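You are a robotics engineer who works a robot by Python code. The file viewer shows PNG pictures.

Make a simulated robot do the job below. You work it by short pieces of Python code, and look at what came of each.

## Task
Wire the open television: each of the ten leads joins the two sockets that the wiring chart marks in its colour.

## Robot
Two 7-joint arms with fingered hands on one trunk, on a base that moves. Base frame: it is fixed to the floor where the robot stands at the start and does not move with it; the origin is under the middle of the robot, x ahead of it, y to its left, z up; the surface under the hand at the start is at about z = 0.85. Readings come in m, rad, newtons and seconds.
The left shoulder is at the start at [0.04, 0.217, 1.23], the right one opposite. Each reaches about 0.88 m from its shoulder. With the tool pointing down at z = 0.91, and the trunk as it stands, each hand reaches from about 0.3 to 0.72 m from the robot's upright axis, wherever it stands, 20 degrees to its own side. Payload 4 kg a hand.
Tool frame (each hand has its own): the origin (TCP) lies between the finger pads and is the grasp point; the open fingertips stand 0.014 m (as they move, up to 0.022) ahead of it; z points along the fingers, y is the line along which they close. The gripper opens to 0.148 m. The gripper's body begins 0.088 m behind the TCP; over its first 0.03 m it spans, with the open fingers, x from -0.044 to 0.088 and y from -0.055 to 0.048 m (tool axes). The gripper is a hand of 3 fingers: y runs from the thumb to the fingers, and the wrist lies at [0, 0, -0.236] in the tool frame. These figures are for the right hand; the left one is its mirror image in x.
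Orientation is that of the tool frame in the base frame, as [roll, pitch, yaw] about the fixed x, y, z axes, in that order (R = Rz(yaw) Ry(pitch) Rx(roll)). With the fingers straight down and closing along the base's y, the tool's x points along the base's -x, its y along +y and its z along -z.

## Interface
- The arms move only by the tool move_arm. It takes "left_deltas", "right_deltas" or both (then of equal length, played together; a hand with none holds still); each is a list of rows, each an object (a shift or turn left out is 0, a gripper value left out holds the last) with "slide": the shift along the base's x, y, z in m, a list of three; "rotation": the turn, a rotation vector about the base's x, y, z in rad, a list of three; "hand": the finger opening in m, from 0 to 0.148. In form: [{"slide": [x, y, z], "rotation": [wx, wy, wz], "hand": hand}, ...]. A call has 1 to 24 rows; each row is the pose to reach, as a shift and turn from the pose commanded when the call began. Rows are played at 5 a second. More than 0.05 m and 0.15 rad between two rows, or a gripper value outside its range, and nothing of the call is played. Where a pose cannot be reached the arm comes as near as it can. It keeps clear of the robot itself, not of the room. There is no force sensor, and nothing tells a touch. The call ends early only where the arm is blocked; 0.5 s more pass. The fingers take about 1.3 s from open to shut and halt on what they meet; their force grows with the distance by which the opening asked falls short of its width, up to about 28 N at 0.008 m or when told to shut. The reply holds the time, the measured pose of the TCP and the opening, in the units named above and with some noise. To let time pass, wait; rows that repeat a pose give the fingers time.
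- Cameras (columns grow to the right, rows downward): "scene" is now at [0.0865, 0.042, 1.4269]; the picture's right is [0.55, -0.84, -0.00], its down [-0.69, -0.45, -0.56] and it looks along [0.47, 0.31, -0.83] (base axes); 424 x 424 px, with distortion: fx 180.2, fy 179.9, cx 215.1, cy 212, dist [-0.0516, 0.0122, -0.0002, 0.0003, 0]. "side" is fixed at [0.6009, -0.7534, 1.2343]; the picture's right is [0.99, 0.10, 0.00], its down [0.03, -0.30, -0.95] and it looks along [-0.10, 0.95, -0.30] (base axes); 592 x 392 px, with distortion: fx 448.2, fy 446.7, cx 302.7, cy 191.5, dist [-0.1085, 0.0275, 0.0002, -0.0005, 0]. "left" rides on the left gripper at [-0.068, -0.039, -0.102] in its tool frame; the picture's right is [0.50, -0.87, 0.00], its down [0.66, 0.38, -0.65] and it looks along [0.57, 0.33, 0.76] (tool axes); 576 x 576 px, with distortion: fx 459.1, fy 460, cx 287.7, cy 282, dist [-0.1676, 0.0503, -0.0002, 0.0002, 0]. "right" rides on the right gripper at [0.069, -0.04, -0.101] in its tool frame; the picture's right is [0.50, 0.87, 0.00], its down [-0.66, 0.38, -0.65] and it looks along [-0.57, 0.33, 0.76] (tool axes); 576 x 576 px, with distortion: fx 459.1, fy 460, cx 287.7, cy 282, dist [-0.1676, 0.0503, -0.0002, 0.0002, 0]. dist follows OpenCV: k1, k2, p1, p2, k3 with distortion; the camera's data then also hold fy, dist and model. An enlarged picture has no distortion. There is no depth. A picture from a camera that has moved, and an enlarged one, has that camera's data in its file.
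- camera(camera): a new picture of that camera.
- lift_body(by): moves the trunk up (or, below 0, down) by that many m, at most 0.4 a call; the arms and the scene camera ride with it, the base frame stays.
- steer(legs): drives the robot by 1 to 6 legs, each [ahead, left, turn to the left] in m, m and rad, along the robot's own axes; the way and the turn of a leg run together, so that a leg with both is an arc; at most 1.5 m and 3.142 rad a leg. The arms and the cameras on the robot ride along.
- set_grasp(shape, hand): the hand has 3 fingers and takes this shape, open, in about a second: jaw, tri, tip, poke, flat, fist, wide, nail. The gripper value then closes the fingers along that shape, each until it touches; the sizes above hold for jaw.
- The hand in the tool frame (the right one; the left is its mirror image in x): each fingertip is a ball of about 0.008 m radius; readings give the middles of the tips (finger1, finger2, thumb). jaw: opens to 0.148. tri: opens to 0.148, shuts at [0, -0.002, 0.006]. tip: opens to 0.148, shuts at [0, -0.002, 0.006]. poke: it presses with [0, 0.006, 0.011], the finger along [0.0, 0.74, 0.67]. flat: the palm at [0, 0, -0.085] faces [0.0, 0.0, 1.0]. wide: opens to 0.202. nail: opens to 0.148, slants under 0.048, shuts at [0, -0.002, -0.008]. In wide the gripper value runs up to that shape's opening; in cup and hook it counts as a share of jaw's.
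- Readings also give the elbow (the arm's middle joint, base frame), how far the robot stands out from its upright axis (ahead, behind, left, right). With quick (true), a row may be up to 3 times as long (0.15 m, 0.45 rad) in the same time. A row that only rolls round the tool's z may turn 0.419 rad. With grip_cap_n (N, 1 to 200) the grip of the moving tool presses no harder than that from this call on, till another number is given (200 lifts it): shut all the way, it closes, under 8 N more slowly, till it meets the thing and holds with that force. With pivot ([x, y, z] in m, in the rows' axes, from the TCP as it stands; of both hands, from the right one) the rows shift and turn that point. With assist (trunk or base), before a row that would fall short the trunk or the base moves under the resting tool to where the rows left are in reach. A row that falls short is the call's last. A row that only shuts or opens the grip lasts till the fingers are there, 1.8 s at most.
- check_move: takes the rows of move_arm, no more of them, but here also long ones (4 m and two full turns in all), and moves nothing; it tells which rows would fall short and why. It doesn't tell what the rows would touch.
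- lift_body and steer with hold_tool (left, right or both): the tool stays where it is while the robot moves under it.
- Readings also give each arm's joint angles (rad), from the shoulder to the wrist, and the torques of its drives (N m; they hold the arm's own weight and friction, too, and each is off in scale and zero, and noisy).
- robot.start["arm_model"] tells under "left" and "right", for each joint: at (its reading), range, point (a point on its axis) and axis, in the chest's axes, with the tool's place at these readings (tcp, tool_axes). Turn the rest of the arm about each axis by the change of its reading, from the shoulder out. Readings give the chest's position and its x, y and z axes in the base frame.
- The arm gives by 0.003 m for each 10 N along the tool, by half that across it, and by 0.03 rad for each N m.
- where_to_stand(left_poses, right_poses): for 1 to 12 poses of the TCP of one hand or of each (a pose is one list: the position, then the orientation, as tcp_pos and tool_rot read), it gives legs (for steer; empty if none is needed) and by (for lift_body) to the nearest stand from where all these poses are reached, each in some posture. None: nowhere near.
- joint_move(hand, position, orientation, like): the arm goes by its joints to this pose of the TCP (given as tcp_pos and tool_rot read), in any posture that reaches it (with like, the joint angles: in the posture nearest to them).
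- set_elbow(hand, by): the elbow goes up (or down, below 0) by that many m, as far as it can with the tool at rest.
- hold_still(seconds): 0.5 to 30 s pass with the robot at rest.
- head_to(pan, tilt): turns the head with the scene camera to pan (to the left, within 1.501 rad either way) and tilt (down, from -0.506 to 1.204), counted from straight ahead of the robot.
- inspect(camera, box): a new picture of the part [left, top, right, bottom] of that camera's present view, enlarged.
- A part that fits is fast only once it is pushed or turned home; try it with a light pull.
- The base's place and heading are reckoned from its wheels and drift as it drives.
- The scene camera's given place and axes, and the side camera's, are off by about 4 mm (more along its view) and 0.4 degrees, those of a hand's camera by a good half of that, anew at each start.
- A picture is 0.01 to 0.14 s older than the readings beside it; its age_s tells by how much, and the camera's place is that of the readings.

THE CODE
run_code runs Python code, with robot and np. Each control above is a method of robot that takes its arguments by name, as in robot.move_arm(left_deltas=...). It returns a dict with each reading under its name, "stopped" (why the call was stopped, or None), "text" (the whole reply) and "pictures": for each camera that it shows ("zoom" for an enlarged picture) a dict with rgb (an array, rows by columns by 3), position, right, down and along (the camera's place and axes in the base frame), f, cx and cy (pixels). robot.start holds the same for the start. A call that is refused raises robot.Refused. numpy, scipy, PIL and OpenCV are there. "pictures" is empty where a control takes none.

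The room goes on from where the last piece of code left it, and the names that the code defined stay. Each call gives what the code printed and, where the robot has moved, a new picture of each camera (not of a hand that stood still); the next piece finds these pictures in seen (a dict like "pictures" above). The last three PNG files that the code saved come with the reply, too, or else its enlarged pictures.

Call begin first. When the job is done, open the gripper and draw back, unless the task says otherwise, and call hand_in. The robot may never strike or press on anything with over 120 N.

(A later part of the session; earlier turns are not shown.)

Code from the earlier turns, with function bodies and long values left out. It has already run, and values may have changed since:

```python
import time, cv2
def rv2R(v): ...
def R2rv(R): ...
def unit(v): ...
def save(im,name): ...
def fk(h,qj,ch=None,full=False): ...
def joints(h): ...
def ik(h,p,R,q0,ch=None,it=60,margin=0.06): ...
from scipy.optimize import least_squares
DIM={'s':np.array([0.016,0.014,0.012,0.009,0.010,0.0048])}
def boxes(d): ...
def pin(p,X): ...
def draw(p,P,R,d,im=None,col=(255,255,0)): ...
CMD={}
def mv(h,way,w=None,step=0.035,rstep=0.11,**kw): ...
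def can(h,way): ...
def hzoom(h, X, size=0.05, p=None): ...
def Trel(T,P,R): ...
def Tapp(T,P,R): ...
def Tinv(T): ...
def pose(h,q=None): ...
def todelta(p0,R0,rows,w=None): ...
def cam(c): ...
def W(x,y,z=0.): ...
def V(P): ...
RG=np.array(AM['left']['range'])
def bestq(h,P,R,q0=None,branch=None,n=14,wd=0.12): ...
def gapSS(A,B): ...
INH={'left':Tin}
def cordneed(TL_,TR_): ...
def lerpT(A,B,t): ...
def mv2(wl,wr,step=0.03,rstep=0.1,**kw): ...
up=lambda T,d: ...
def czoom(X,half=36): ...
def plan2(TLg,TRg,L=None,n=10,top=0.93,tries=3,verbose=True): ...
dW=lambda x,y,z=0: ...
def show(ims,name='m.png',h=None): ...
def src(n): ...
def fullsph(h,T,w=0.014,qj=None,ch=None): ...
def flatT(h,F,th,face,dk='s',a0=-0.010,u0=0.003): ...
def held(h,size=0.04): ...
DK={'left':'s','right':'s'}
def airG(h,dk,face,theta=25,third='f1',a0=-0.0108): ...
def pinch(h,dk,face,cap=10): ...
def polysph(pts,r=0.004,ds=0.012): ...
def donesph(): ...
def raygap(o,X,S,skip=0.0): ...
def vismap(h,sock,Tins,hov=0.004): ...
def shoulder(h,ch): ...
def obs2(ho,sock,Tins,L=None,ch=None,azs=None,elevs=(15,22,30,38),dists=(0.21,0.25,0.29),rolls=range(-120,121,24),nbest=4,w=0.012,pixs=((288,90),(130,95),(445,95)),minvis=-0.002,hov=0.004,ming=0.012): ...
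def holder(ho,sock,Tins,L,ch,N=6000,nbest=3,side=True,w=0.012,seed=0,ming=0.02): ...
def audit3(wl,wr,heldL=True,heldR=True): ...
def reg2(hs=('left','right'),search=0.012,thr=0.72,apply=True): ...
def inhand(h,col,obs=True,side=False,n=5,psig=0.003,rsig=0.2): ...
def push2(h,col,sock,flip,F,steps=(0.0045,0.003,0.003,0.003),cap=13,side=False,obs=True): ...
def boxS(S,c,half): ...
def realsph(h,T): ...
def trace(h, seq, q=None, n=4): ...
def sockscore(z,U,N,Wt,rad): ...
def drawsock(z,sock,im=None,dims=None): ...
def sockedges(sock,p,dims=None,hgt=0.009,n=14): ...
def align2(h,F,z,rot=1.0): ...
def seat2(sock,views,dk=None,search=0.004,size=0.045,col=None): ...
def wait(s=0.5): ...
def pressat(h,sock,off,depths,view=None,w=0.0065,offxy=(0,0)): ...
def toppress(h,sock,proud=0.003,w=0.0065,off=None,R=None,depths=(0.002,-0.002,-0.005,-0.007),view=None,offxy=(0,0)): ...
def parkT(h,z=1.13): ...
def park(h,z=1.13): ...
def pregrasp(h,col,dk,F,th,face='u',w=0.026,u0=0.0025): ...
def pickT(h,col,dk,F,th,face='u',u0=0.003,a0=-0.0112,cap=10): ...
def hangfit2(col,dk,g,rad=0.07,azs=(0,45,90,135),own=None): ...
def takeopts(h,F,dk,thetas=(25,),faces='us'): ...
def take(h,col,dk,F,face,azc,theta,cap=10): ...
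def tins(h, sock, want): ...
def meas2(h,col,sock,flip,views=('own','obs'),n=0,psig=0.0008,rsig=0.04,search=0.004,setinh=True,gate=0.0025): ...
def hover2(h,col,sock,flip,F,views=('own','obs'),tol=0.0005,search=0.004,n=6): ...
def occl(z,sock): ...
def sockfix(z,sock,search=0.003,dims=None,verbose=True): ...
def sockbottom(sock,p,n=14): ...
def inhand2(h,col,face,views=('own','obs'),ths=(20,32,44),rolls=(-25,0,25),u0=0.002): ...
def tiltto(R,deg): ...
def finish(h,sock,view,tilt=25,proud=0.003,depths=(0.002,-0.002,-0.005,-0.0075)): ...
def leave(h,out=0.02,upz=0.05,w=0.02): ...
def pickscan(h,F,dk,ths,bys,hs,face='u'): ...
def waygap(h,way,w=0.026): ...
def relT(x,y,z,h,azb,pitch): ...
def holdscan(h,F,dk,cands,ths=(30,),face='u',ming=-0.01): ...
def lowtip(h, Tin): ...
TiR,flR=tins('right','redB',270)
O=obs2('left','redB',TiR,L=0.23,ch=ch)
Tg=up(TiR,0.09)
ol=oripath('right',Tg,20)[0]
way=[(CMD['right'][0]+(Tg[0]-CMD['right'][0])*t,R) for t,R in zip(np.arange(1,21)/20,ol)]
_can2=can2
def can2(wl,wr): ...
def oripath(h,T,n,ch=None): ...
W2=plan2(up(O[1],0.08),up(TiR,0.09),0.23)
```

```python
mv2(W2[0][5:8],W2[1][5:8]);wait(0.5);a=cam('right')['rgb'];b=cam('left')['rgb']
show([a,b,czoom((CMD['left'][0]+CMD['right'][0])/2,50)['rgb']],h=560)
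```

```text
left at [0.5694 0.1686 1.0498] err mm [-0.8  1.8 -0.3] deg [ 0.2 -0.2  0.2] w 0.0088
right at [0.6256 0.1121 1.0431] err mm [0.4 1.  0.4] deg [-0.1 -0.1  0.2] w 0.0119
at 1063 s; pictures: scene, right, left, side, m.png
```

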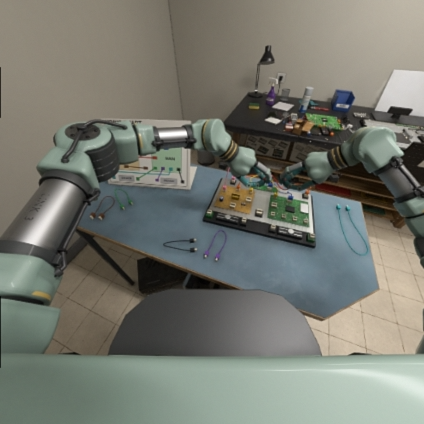

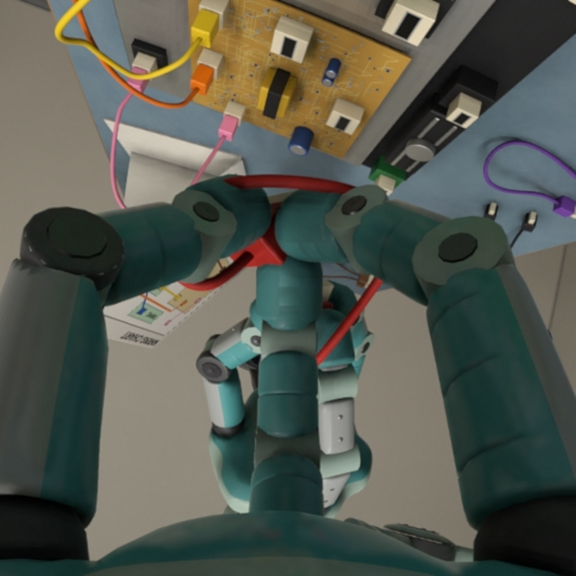

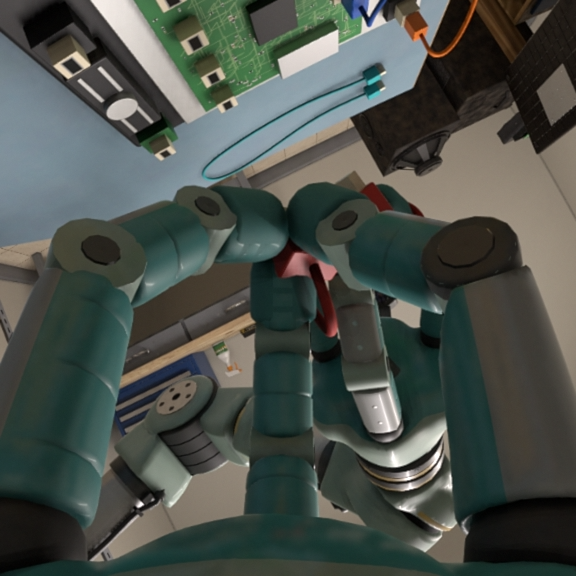

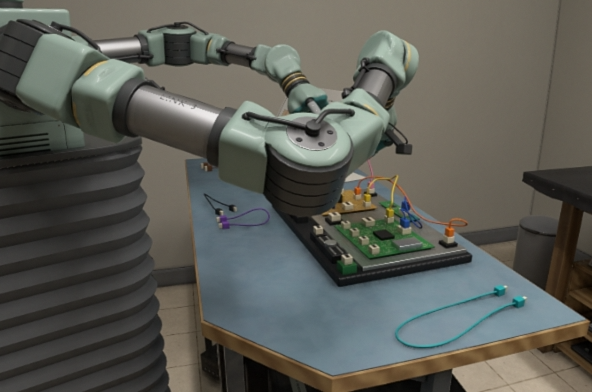

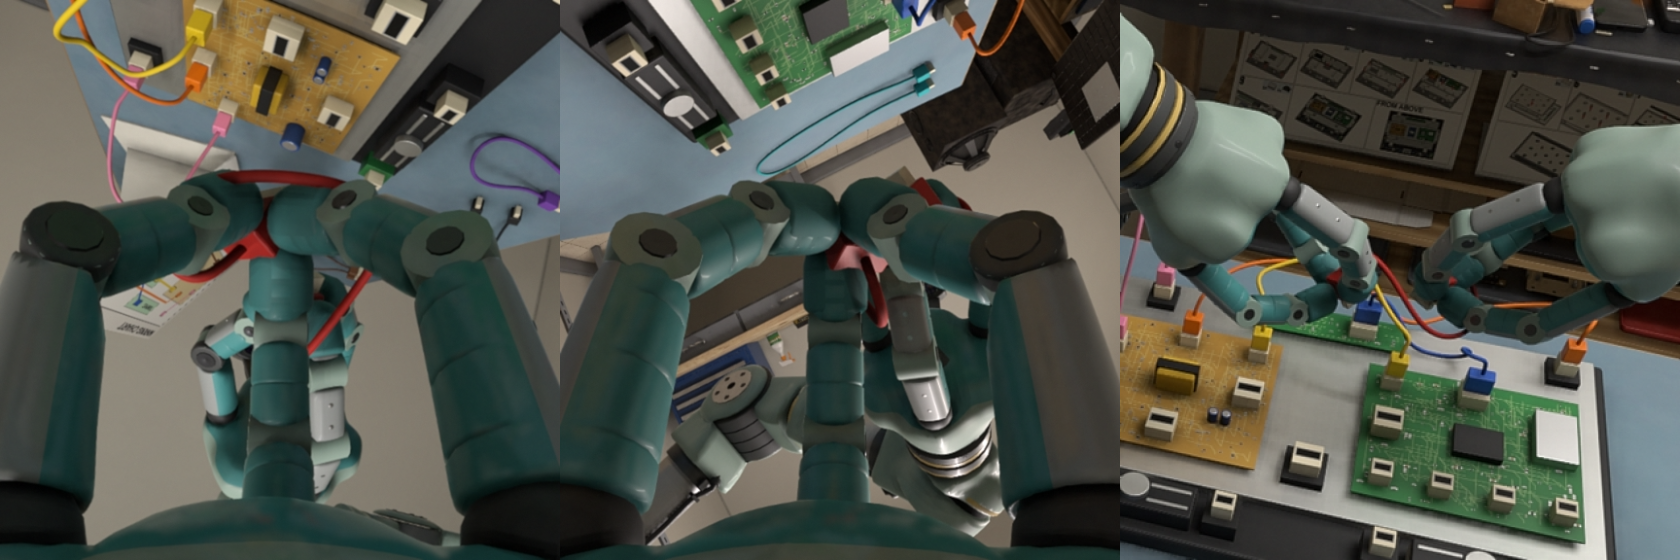

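```python
ims=[]
for k in range(3):
    T=(CMD['right'][0]+dW(0,-0.003,0.036),CMD['right'][1])
    if not can('right',[T])[0]:print('no');break
    mv('right',[T],step=0.015,verbose=False);wait(0.7)
    print(cordneed(CMD['left'],CMD['right']))
    ims.append(czoom((CMD['left'][0]+CMD['right'][0])/2,40)['rgb'])
show(ims,h=560)
```

```text
0.1615452921878905
0.1826694929053937
0.21231470215430223
at 1068 s; pictures: scene, right, side, m.png
```

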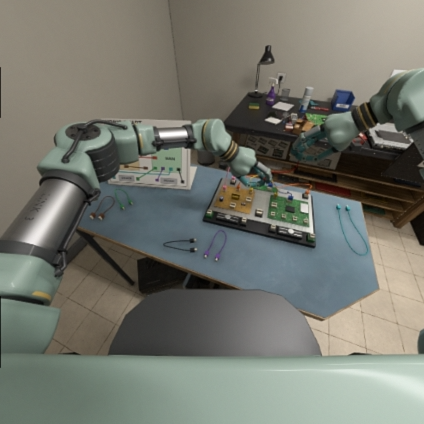

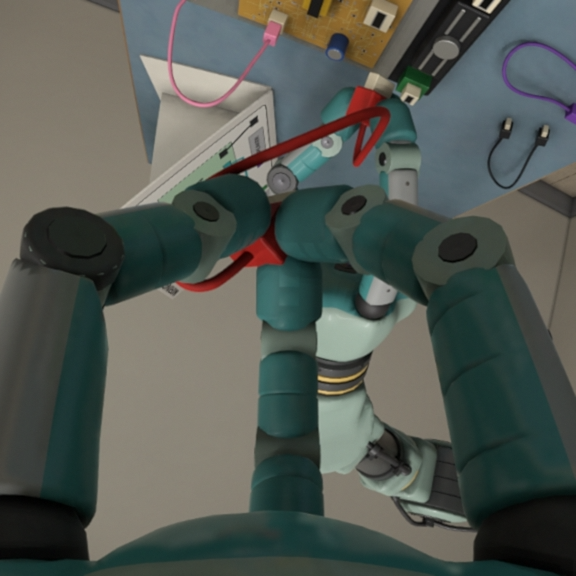

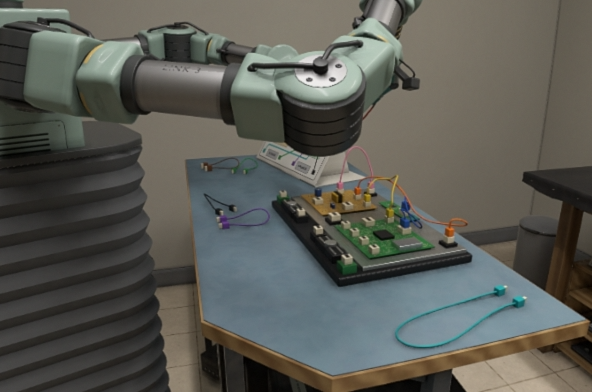

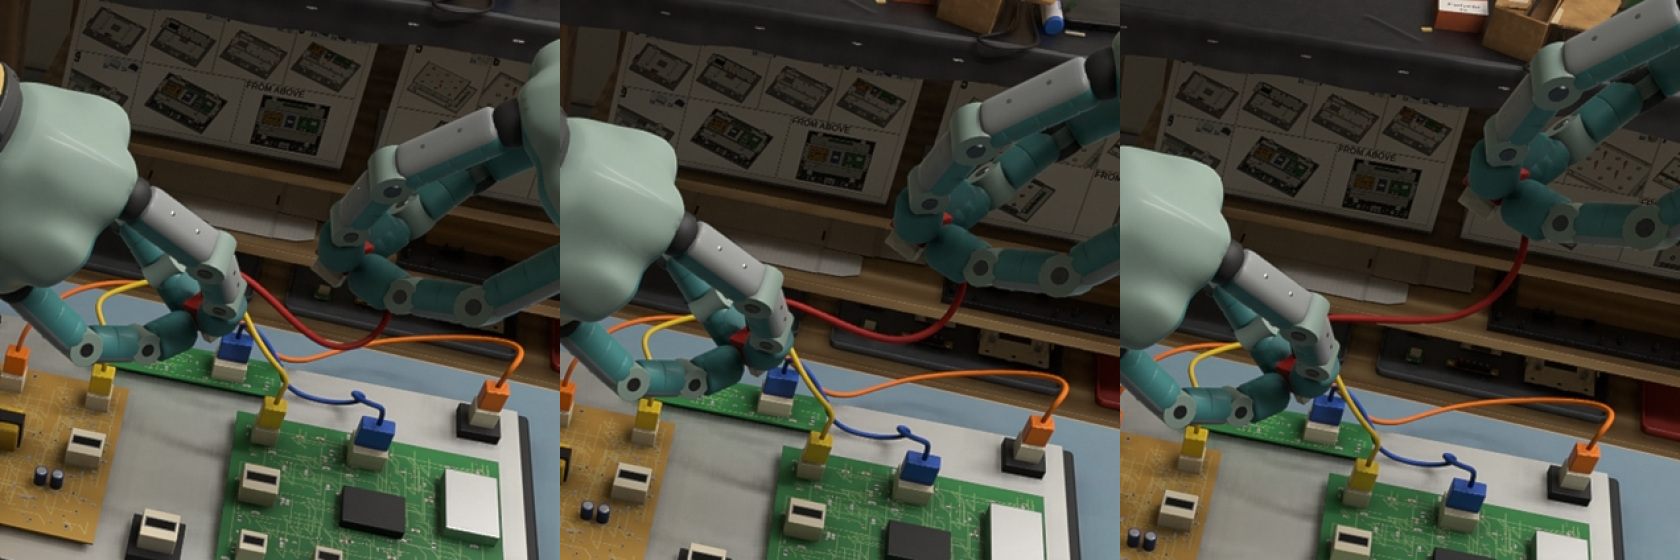

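```python
TRa=(W(0.625,-0.195,1.115),TiR[1]);TLa=(W(0.59,-0.085,1.06),O[1][1])
wl=[lerpT(CMD['left'],TLa,t) for t in (0.33,0.66,1)];wr=[lerpT(CMD['right'],TRa,t) for t in (0.33,0.66,1)]
print(can2(wl,wr)[0],[round(cordneed(a,b),3) for a,b in zip(wl,wr)]);g=audit3(wl,wr)
if g>0.015:
    mv2(wl,wr);wait(0.7);a=czoom((CMD['left'][0]+CMD['right'][0])/2,40)['rgb']
    TRa=(W(0.635,-0.205,1.04),TiR[1]);TLa=(W(0.59,-0.075,1.06),O[1][1])
    print(can2([TLa],[TRa])[0],cordneed(TLa,TRa));mv2([TLa],[TRa]);wait(0.7)
    show([a,czoom((CMD['left'][0]+CMD['right'][0])/2,40)['rgb']],h=560)
```

```text
True [np.float64(0.202), np.float64(0.197), np.float64(0.196)]
full gap 0.075 (start 0.075) min|j6| 0.66 cords 0.107 chart 0.232 [ 1.7  0.2 -1.8  1.3 -1.   0.7  0.7] [ 1.3  0.8 -0.7  1.3  2.4 -2.1 -2.1]
left at [0.5694 0.17   1.0594] err mm [-2.2  1.  -0.6] deg [ 0.   0.2 -0.3] w 0.0093
right at [0.6479 0.0832 1.1146] err mm [-1.4 -0.4 -0.4] deg [ 0.3  0.  -0. ] w 0.0119
True 0.2042652072371952
left at [0.5651 0.1796 1.0589] err mm [-2.4  1.5 -1.1] deg [ 0.   0.2 -0.3] w 0.0093
right at [0.6626 0.0778 1.0371] err mm [ 0.  -1.  -2.9] deg [-0.  -0.1 -0.1] w 0.0119
at 1073 s; pictures: scene, right, left, side, m.png
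```

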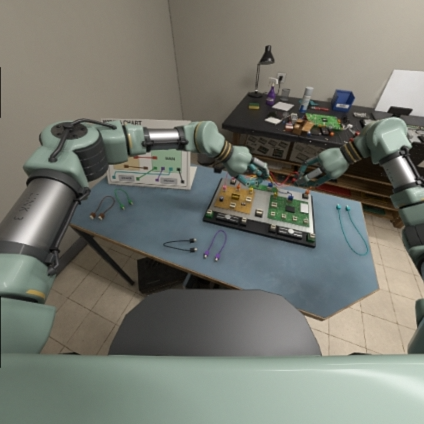

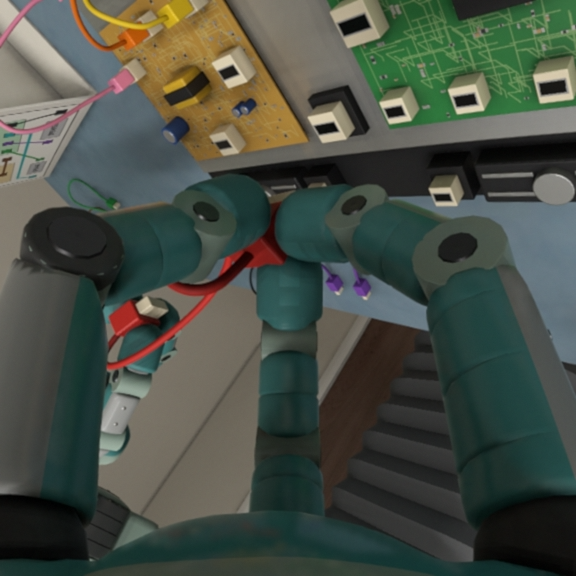

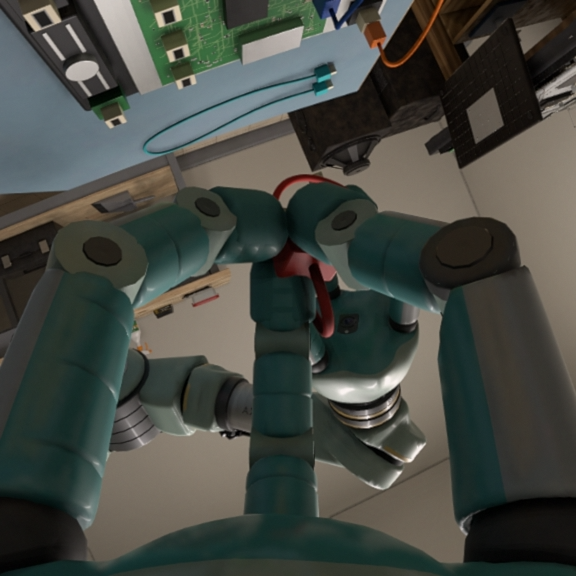

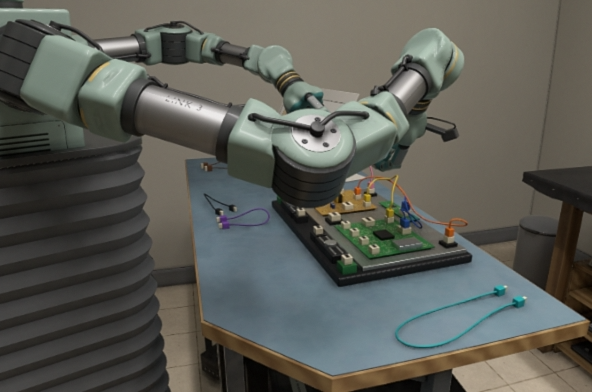

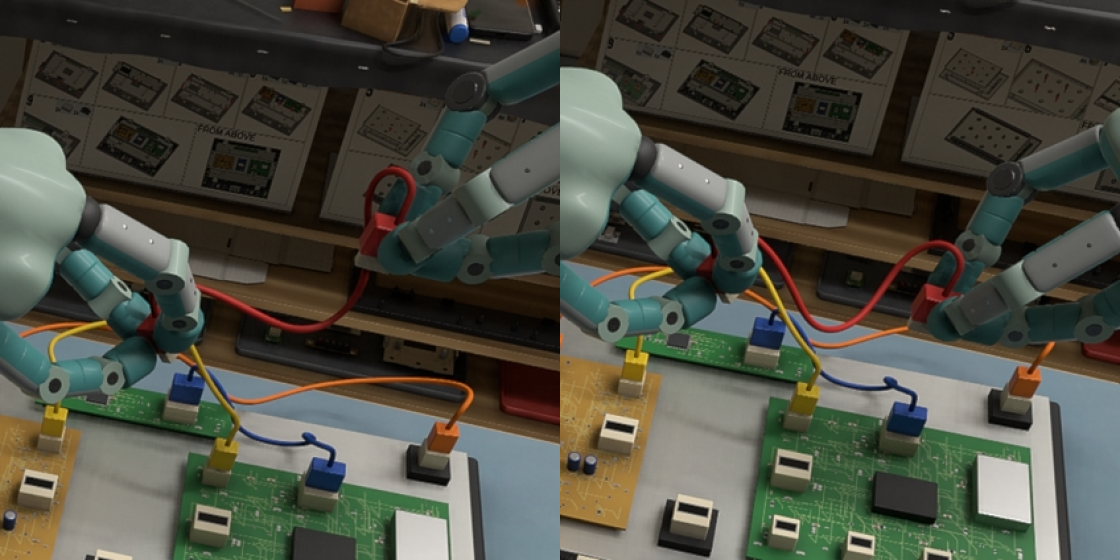

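```python
wl=[up(O[1],0.035)];wr=[up(TiR,0.05)]
print(can2(wl,wr)[0],cordneed(wl[0],wr[0]));g=audit3(wl,wr)
if g>0.015:
    mv2(wl,wr);wait(0.7);reg2()
    TiR,flR=tins('right','redB',270)
    O=obs2('left','redB',TiR,L=0.23,azs=(105,120,135),nbest=3)
```

```text
True 0.15878449716128254
full gap 0.040 (start 0.073) min|j6| 0.67 cords 0.040 chart 0.216 [ 1.6  0.1 -1.8  1.1 -1.   0.7  0.6] [ 1.   0.7 -0.6  1.3  2.1 -1.9 -2.5]
left at [0.592  0.1702 1.0011] err mm [ 0.5  0.1 -1.2] deg [ 0.3  0.  -0. ] w 0.0081
right at [0.6539 0.1185 0.9582] err mm [-0.2  1.6 -0.3] deg [-0.1 -0.  -0.1] w 0.0119
reg2 ['l:blackB', 'l:blackA', 'l:tealA', 'l:purpleA', 'l:greenA', 'l:redB', 'r:redB', 'r:redA'] shift [0.5 2. ] yaw 0.32 res 2.2
right redB flip 0 z [-0.    0.62 -0.79] cords {'yellow': 0.017} plugs 0.016
283 candidates
sc -1.22 az 105 el 22 D 0.21 roll 24 vis 14.0 gap 0.044 cord 0.056 need 0.168 (288, 90) [ 0.608 -0.092  0.967] [ 1.5  0.1 -1.8  1.1 -1.   0.7  0.5]
sc -1.15 az 105 el 22 D 0.21 roll 48 vis 14.0 gap 0.048 cord 0.062 need 0.171 (288, 90) [ 0.593 -0.092  0.957] [ 1.5  0.2 -1.8  1.3 -1.2  0.4  0.4]
sc -1.13 az 120 el 22 D 0.21 roll 0 vis 14.0 gap 0.043 cord 0.066 need 0.174 (288, 90) [ 0.61  -0.096  0.971] [ 1.6  0.1 -2.   1.2 -0.9  0.5  1.3]
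at 1075 s; pictures: scene, right, left, side
```

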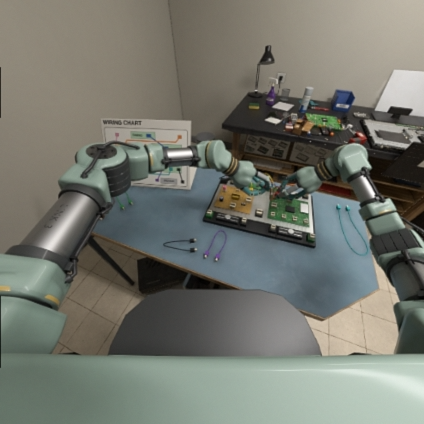

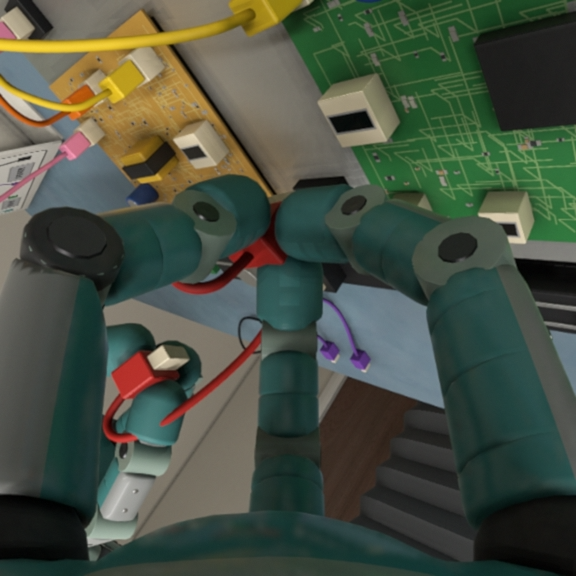

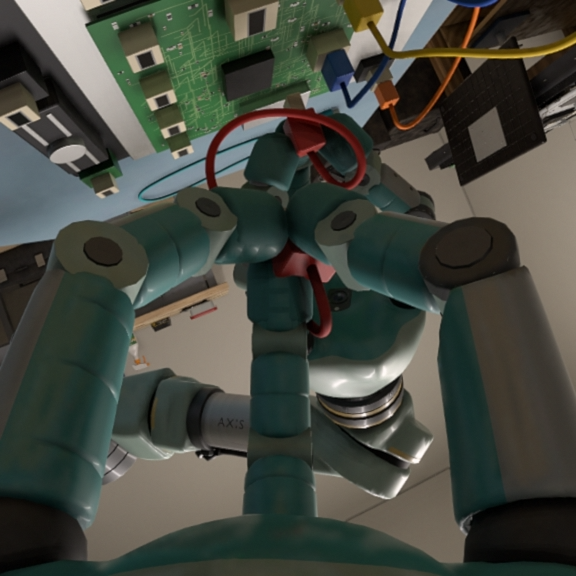

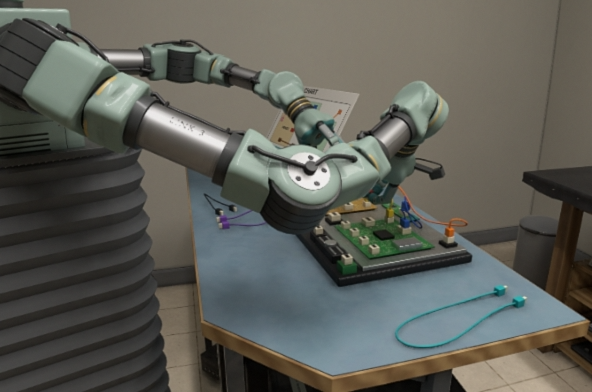

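```python
O=obs2('left','redB',TiR,L=0.235,azs=(105,115,125),dists=(0.24,0.25),elevs=(22,27),nbest=3)
wl=[O[0]];wr=[up(TiR,0.03)]
print(can2(wl,wr)[0],cordneed(wl[0],wr[0]));g=audit3(wl,wr)
if g>0.015:
    mv2(wl,wr);wait(0.7)
    Fi=inhand2('right','red','u',ths=(32,40,48),rolls=(-10,0,10));show(Fi['ims'],h=500)
```

```text
147 candidates
sc -1.03 az 105 el 22 D 0.24 roll 24 vis 14.0 gap 0.074 cord 0.069 need 0.197 (288, 90) [ 0.601 -0.066  0.979] [ 1.5  0.2 -1.8  1.2 -1.   0.7  0.5]
sc -0.98 az 105 el 27 D 0.24 roll 24 vis 14.0 gap 0.068 cord 0.070 need 0.194 (288, 90) [ 0.603 -0.073  0.986] [ 1.6  0.1 -1.9  1.1 -1.   0.7  0.6]
sc -0.91 az 115 el 22 D 0.24 roll 0 vis 14.0 gap 0.073 cord 0.072 need 0.200 (288, 90) [ 0.604 -0.068  0.982] [ 1.6  0.1 -1.9  1.2 -0.9  0.6  1. ]
True 0.18183851860889116
full gap 0.052 (start 0.052) min|j6| 0.67 cords 0.032 chart 0.191 [ 1.5  0.2 -1.8  1.2 -1.   0.7  0.5] [ 0.9  0.6 -0.5  1.2  2.  -1.9 -2.5]
left at [0.575  0.1916 0.9771] err mm [ 1.2  0.1 -1.5] deg [-0.1 -0.2  0.1] w 0.0081
right at [0.6563 0.1167 0.9384] err mm [ 2.2 -0.2 -0.1] deg [-0.1 -0.   0.2] w 0.0119
[74, 74, 71, 66, 65, 63] vs nominal30: dP(a,u,s) [1.7 0.1 1. ] dR [-4.7  1.4  2.8] theta 33
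at 1077 s; pictures: scene, right, left, side, m.png
```

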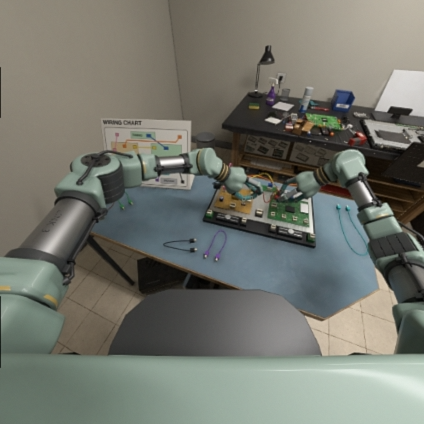

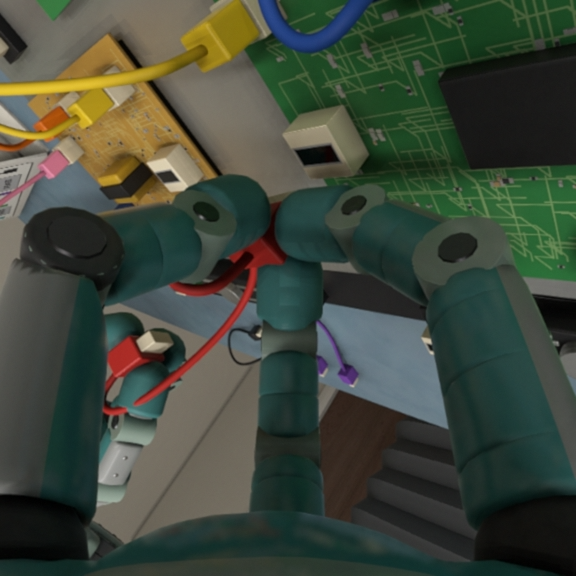

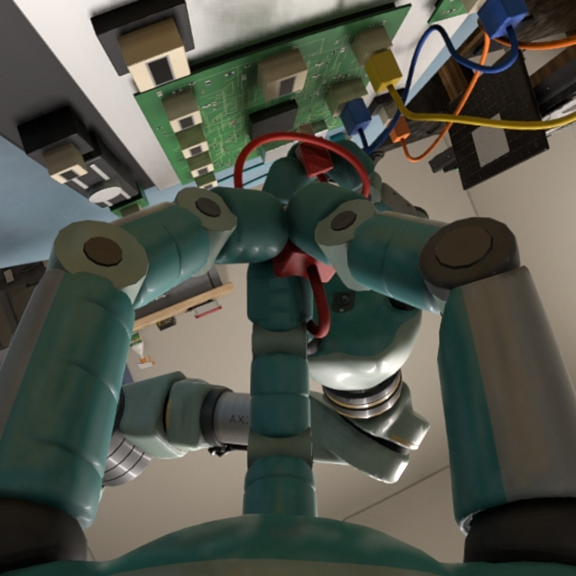

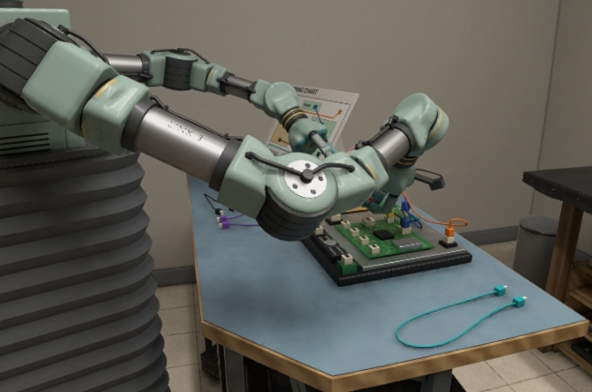

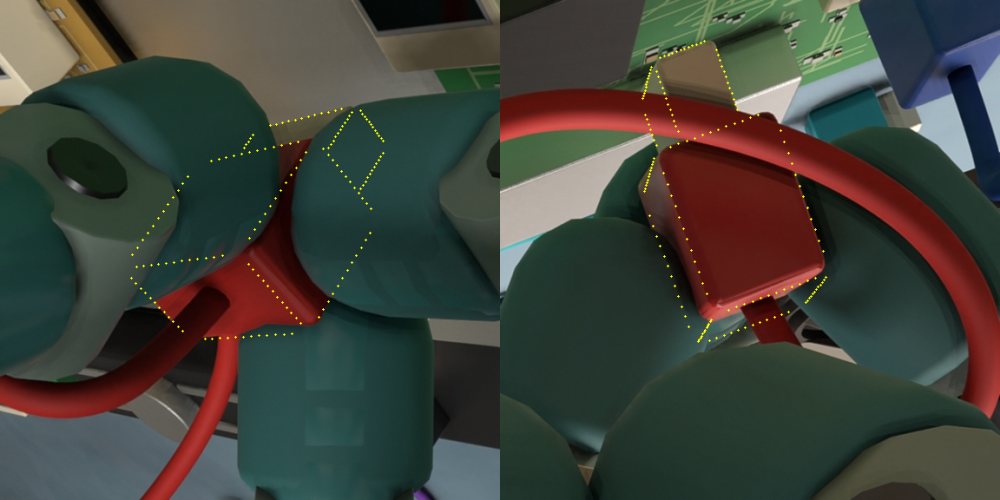

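```python
wl=[(O[0][0]+dW(-0.002,0.004,0.004),O[0][1])];wr=[up(TiR,0.02)]
mv2(wl,wr);wait(0.7)
Fi=inhand2('right','red','u',ths=(32,38,44),rolls=(-8,0,8));show(Fi['ims'],h=600)
```

```text
left at [0.5707 0.1952 0.979 ] err mm [ 0.4  0.9 -3.6] deg [-0.1 -0.3  0.1] w 0.0081
right at [0.6556 0.1164 0.9281] err mm [ 1.5 -0.5 -0.4] deg [0.  0.  0.2] w 0.0119
[85, 85, 82, 80, 79, 77] vs nominal30: dP(a,u,s) [1.3 1.8 0.5] dR [-9.3  1.3 -0.5] theta 29
at 1078 s; pictures: scene, right, left, side, m.png
```

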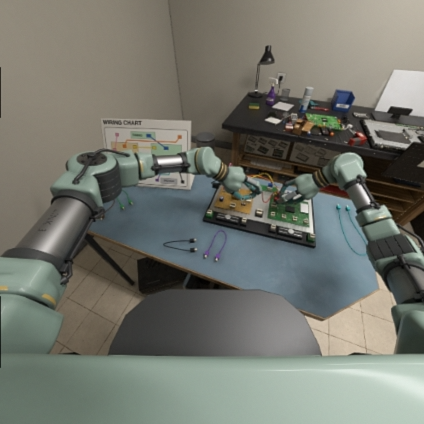

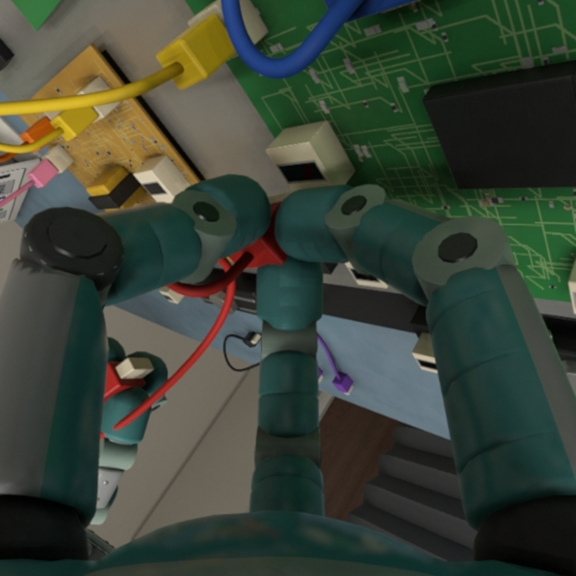

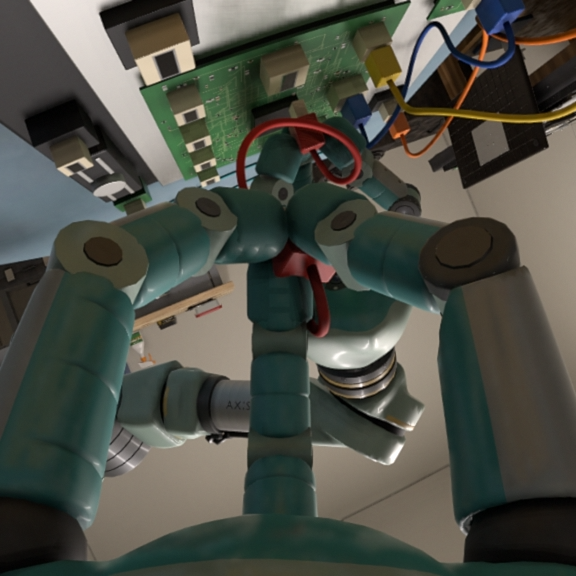

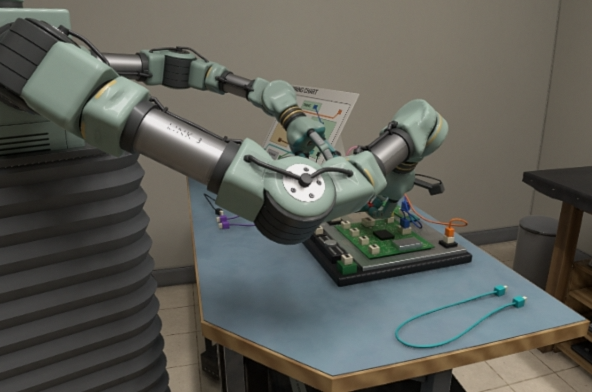

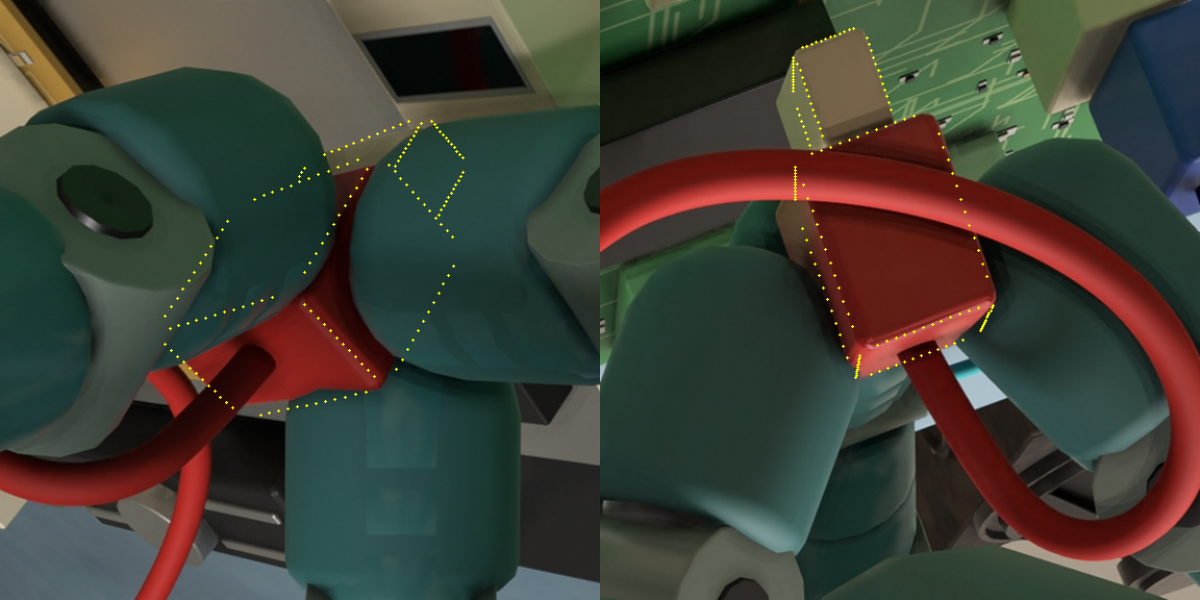

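```python
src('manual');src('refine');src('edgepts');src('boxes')
C=Tapp(pose('right'),*Fi['new']);C=C[0]-0.004*C[1][:,0]
za=hzoom('right',C,0.042);zb=hzoom('left',C,0.036)
def gridim(z,sc=1.6,st=50):
    im=cv2.resize(z['rgb'],None,fx=sc,fy=sc,interpolation=cv2.INTER_CUBIC).copy()
    im=(255*(im/255.)**0.7).astype(np.uint8)
    for k in range(0,im.shape[0],st):
        for j in range(0,im.shape[1],st):cv2.circle(im,(j,k),1,(255,255,255),-1)
        if k%100==0:cv2.putText(im,str(k),(2,k+4),0,0.4,(255,255,0),1);cv2.putText(im,str(k),(k-10,10),0,0.4,(255,255,0),1)
    return im
save(gridim(za),'a.png');save(gridim(zb),'b.png')
```

```text
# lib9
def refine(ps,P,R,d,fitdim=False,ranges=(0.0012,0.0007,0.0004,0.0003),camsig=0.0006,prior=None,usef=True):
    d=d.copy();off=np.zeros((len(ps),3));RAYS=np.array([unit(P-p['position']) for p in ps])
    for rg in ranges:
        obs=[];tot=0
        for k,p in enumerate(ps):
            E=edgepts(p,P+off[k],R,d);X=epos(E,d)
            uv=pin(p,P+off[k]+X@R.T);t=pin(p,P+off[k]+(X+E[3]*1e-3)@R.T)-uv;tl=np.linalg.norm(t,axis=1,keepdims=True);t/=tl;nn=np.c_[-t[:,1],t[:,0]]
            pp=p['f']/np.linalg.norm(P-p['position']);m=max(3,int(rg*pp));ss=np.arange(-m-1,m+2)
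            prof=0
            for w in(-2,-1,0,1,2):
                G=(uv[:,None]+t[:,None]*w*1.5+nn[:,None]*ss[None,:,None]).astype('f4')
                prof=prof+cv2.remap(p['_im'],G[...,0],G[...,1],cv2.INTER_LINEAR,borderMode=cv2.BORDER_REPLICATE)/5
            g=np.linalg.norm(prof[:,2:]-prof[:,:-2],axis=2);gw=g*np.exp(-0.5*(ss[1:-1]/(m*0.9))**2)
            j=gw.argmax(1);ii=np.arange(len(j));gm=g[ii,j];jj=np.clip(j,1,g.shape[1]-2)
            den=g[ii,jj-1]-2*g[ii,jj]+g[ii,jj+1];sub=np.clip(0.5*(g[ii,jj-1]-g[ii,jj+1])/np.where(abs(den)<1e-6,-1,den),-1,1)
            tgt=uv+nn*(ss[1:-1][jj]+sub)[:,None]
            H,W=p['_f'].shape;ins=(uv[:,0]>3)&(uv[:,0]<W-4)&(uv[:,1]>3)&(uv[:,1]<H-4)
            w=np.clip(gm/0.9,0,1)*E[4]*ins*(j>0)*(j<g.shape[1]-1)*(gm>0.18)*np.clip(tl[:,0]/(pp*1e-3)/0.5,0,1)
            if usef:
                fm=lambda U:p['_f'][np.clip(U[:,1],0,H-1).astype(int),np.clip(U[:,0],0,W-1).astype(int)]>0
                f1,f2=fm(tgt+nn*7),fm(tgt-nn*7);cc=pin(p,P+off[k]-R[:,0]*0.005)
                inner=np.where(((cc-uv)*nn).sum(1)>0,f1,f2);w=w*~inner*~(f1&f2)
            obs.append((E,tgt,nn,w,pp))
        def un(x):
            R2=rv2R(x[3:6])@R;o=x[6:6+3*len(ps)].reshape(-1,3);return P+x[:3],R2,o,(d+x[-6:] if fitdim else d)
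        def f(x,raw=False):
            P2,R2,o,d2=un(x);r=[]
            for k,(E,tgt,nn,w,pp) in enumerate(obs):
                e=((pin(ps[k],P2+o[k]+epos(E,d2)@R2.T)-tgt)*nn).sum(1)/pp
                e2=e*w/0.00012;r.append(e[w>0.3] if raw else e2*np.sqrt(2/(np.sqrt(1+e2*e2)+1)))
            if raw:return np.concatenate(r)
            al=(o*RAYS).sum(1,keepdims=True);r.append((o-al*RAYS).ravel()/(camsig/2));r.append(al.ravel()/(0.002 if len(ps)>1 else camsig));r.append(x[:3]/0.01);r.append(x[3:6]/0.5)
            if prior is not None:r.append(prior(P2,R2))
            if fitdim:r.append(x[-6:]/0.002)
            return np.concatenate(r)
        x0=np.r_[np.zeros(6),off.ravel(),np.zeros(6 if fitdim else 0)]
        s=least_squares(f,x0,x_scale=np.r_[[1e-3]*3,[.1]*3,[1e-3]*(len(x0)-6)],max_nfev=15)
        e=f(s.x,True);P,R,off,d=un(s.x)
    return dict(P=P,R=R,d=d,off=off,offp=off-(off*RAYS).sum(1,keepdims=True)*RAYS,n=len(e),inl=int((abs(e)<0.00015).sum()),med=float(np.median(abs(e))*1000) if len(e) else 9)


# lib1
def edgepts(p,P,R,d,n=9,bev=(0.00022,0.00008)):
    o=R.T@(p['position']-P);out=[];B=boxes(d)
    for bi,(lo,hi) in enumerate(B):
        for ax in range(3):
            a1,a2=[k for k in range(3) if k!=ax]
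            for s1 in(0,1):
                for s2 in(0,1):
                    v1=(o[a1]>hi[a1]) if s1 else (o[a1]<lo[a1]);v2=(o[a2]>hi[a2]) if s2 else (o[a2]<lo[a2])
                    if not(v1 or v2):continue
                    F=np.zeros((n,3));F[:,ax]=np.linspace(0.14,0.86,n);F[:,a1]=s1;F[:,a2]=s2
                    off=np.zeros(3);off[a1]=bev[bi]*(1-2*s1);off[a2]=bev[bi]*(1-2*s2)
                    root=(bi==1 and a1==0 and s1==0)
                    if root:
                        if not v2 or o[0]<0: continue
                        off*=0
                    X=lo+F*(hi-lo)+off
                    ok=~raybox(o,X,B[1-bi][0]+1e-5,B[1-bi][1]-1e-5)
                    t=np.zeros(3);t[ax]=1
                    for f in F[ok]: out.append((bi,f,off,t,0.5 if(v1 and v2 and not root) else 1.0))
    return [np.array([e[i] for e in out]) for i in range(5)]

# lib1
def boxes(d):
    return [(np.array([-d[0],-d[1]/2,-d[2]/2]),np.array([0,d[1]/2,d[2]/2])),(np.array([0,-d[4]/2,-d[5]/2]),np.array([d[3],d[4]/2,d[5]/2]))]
at 1078 s; pictures: a.png, b.png
```

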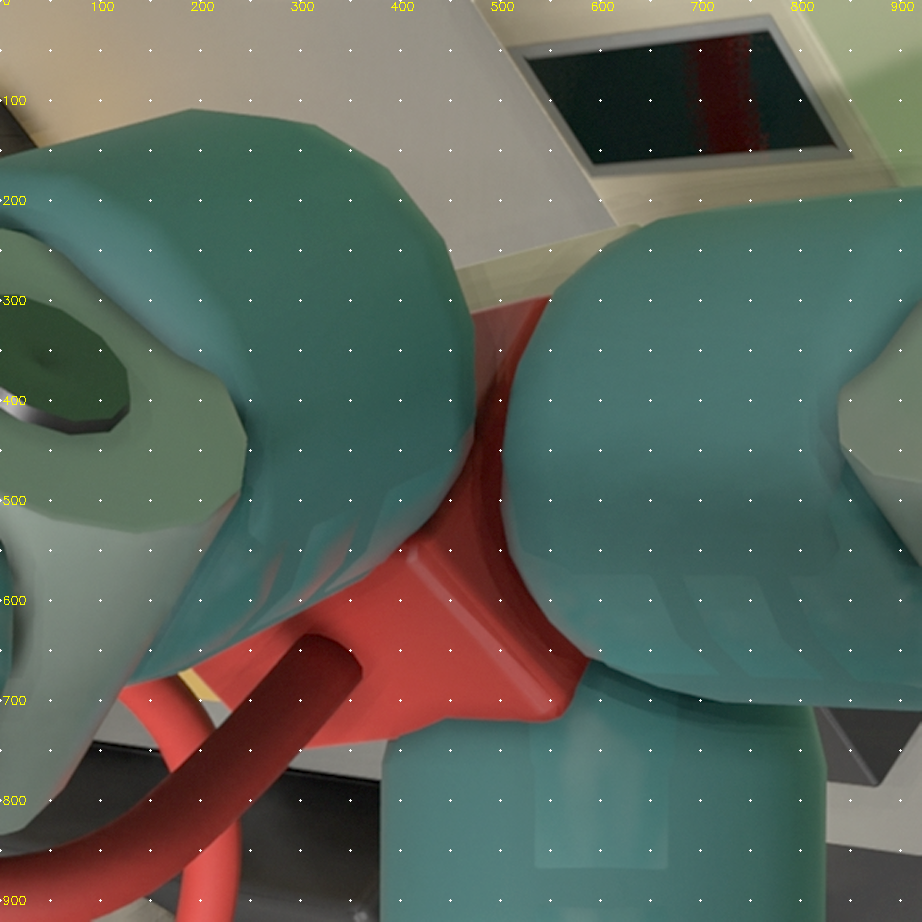

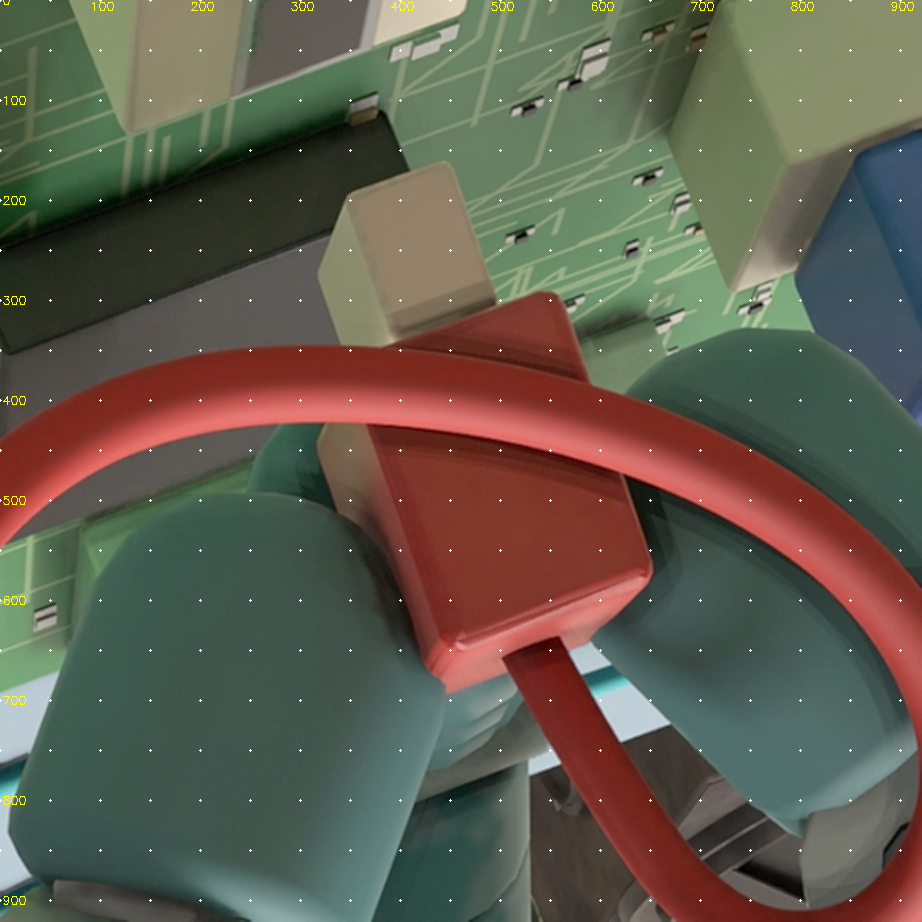

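```python
def manfit(zs,items,dk,P0,R0,sc=1.6,camsig=0.0008):
    # items per view: list of (code,(x,y)) ; code: part 'b'/'t', then a,u,s each in '+','-','0' or '*' (free along the edge)
    d=DIM[dk];B=boxes(d);RAYS=np.array([unit(P0-z['position']) for z in zs])
    def pt(code):
        lo,hi=B[0 if code[0]=='b' else 1];bv=0.00025 if code[0]=='b' else 0.0001
        X=np.array([{'+':hi[i]-bv,'-':lo[i]+bv,'0':(lo[i]+hi[i])/2,'*':(lo[i]+hi[i])/2}[code[i+1]] for i in range(3)]);t=np.array([1.0*(c=='*') for c in code[1:]]);return X,t
    def f(x,raw=False):
        P=P0+x[:3];R=rv2R(x[3:6])@R0;o=x[6:].reshape(-1,3);r=[]
        for k,(z,it) in enumerate(zip(zs,items)):
            pp=z['f']/np.linalg.norm(P-z['position'])
            for code,uv in it:
                X,t=pt(code);u=pin(z,P+o[k]+R@X);e=(np.ravel(u)-(np.array(uv)+0.5)/sc+0.5)/pp
                if t.any():
                    tt=unit(np.ravel(pin(z,P+o[k]+R@(X+t*1e-3)))-np.ravel(u));r.append([e[0]*tt[1]-e[1]*tt[0]])
                else:r.append(e)
        if raw:return r
        al=(o*RAYS).sum(1,keepdims=True)
        return np.r_[np.concatenate(r)/0.0002,(o-al*RAYS).ravel()/camsig,al.ravel()/0.002]
    s=least_squares(f,np.zeros(6+3*len(zs)),x_scale=np.r_[[1e-3]*3,[.1]*3,[1e-3]*3*len(zs)],loss='soft_l1');x=s.x;o=x[6:].reshape(-1,3)
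    print('res mm',[(np.array(e)*1000).round(1).tolist() for e in f(x,True)],'off',(o*1000).round(1).tolist())
    F=dict(P=P0+x[:3],R=rv2R(x[3:6])@R0,off=o,offp=o-(o*RAYS).sum(1,keepdims=True)*RAYS)
    F['ims']=[draw(z,F['P']+oo,F['R'],d) for z,oo in zip(zs,o)];return F
def inhdesc(h,new,face='u'):
    N=Tinv(airG(h,DK[h],face,30));print('vs nominal30: dP(a,u,s)',(N[1].T@(new[0]-0.009*new[1][:,0]-N[0]+0.009*N[1][:,0])*1000).round(1),'dR',np.degrees(R2rv(N[1].T@new[1])).round(1),'theta %.0f'%np.degrees(np.arccos(new[1][2,0])))
P0,R0=Tapp(za['tool'],*INH['right'])
Fm=manfit([za,zb],[[('b-+-',(412,548)),('b-++',(562,722)),('b+*-',(472,314)),('b+*-',(548,296)),('t+*-',(455,268)),('t+*-',(635,224)),('b-*+',(305,747)),('b-*+',(395,737)),('b--*',(192,668)),('b--*',(228,707))],
 [('t+-+',(347,195)),('t+--',(452,160)),('t+++',(317,272)),('b+--',(557,289)),('b+++',(317,440)),('b--+',(455,645)),('b---',(653,572))]],'l',P0,R0)
new=Trel(za['tool'],Fm['P']+Fm['offp'][0],Fm['R']);inhdesc('right',new);show(Fm['ims'],h=600)
```

```text
res mm [[-0.0, -0.1], [-0.1, 0.1], [0.0], [-0.0], [0.0], [-0.0], [-0.1], [-0.1], [0.1], [0.1], [0.1, -0.0], [-0.0, -0.1], [-0.0, 0.1], [-0.0, -0.1], [0.0, -0.1], [-0.0, 0.1], [0.1, 0.2]] off [[-0.1, 1.0, -0.3], [1.8, -3.2, -1.1]]
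vs nominal30: dP(a,u,s) [1.4 0.8 0.6] dR [-2.6  1.1 -0.9] theta 29
at 1078 s; pictures: m.png
```

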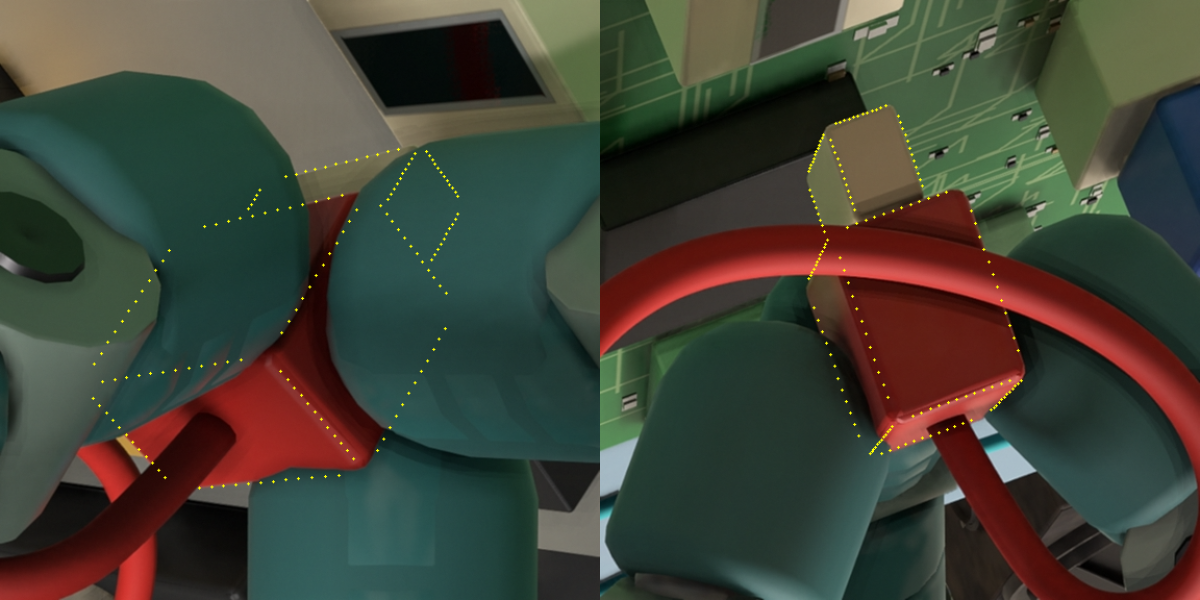

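```python
INH['right']=new
TiR,flR=tins('right','redB',270)
T=up(TiR,0.016);print(can('right',[T]),gapSS(fullsph('right',T),fullsph('left',CMD['left'])))
if can('right',[T])[0]:
    mv('right',[T],step=0.008,rstep=0.05);wait(0.6)
    F=meas2('right','red','redB',flR,views=('own','obs'),n=0,gate=0.004,psig=0.001);show(F['ims'],h=600)
```

```text
right redB flip 0 z [ 0.    0.49 -0.87] cords {'yellow': 0.016} plugs 0.016
(True, 'every row is in reach') 0.07049576238190164
right at [0.6541 0.1183 0.9276] err mm [0.3 0.5 1.3] deg [-0.   0.2  0.2] w 0.0123
tip-slot [-1.7 -1.4  9. ] rot [0.7 0.2 0.5] inl 83/109 cam [[-1.8, -1.3], [-0.3, 0.4]] vs hand [ 0.2  0.8 -0. ] [0.8 0.2 0.4]
at 1080 s; pictures: scene, right, side, m.png
```

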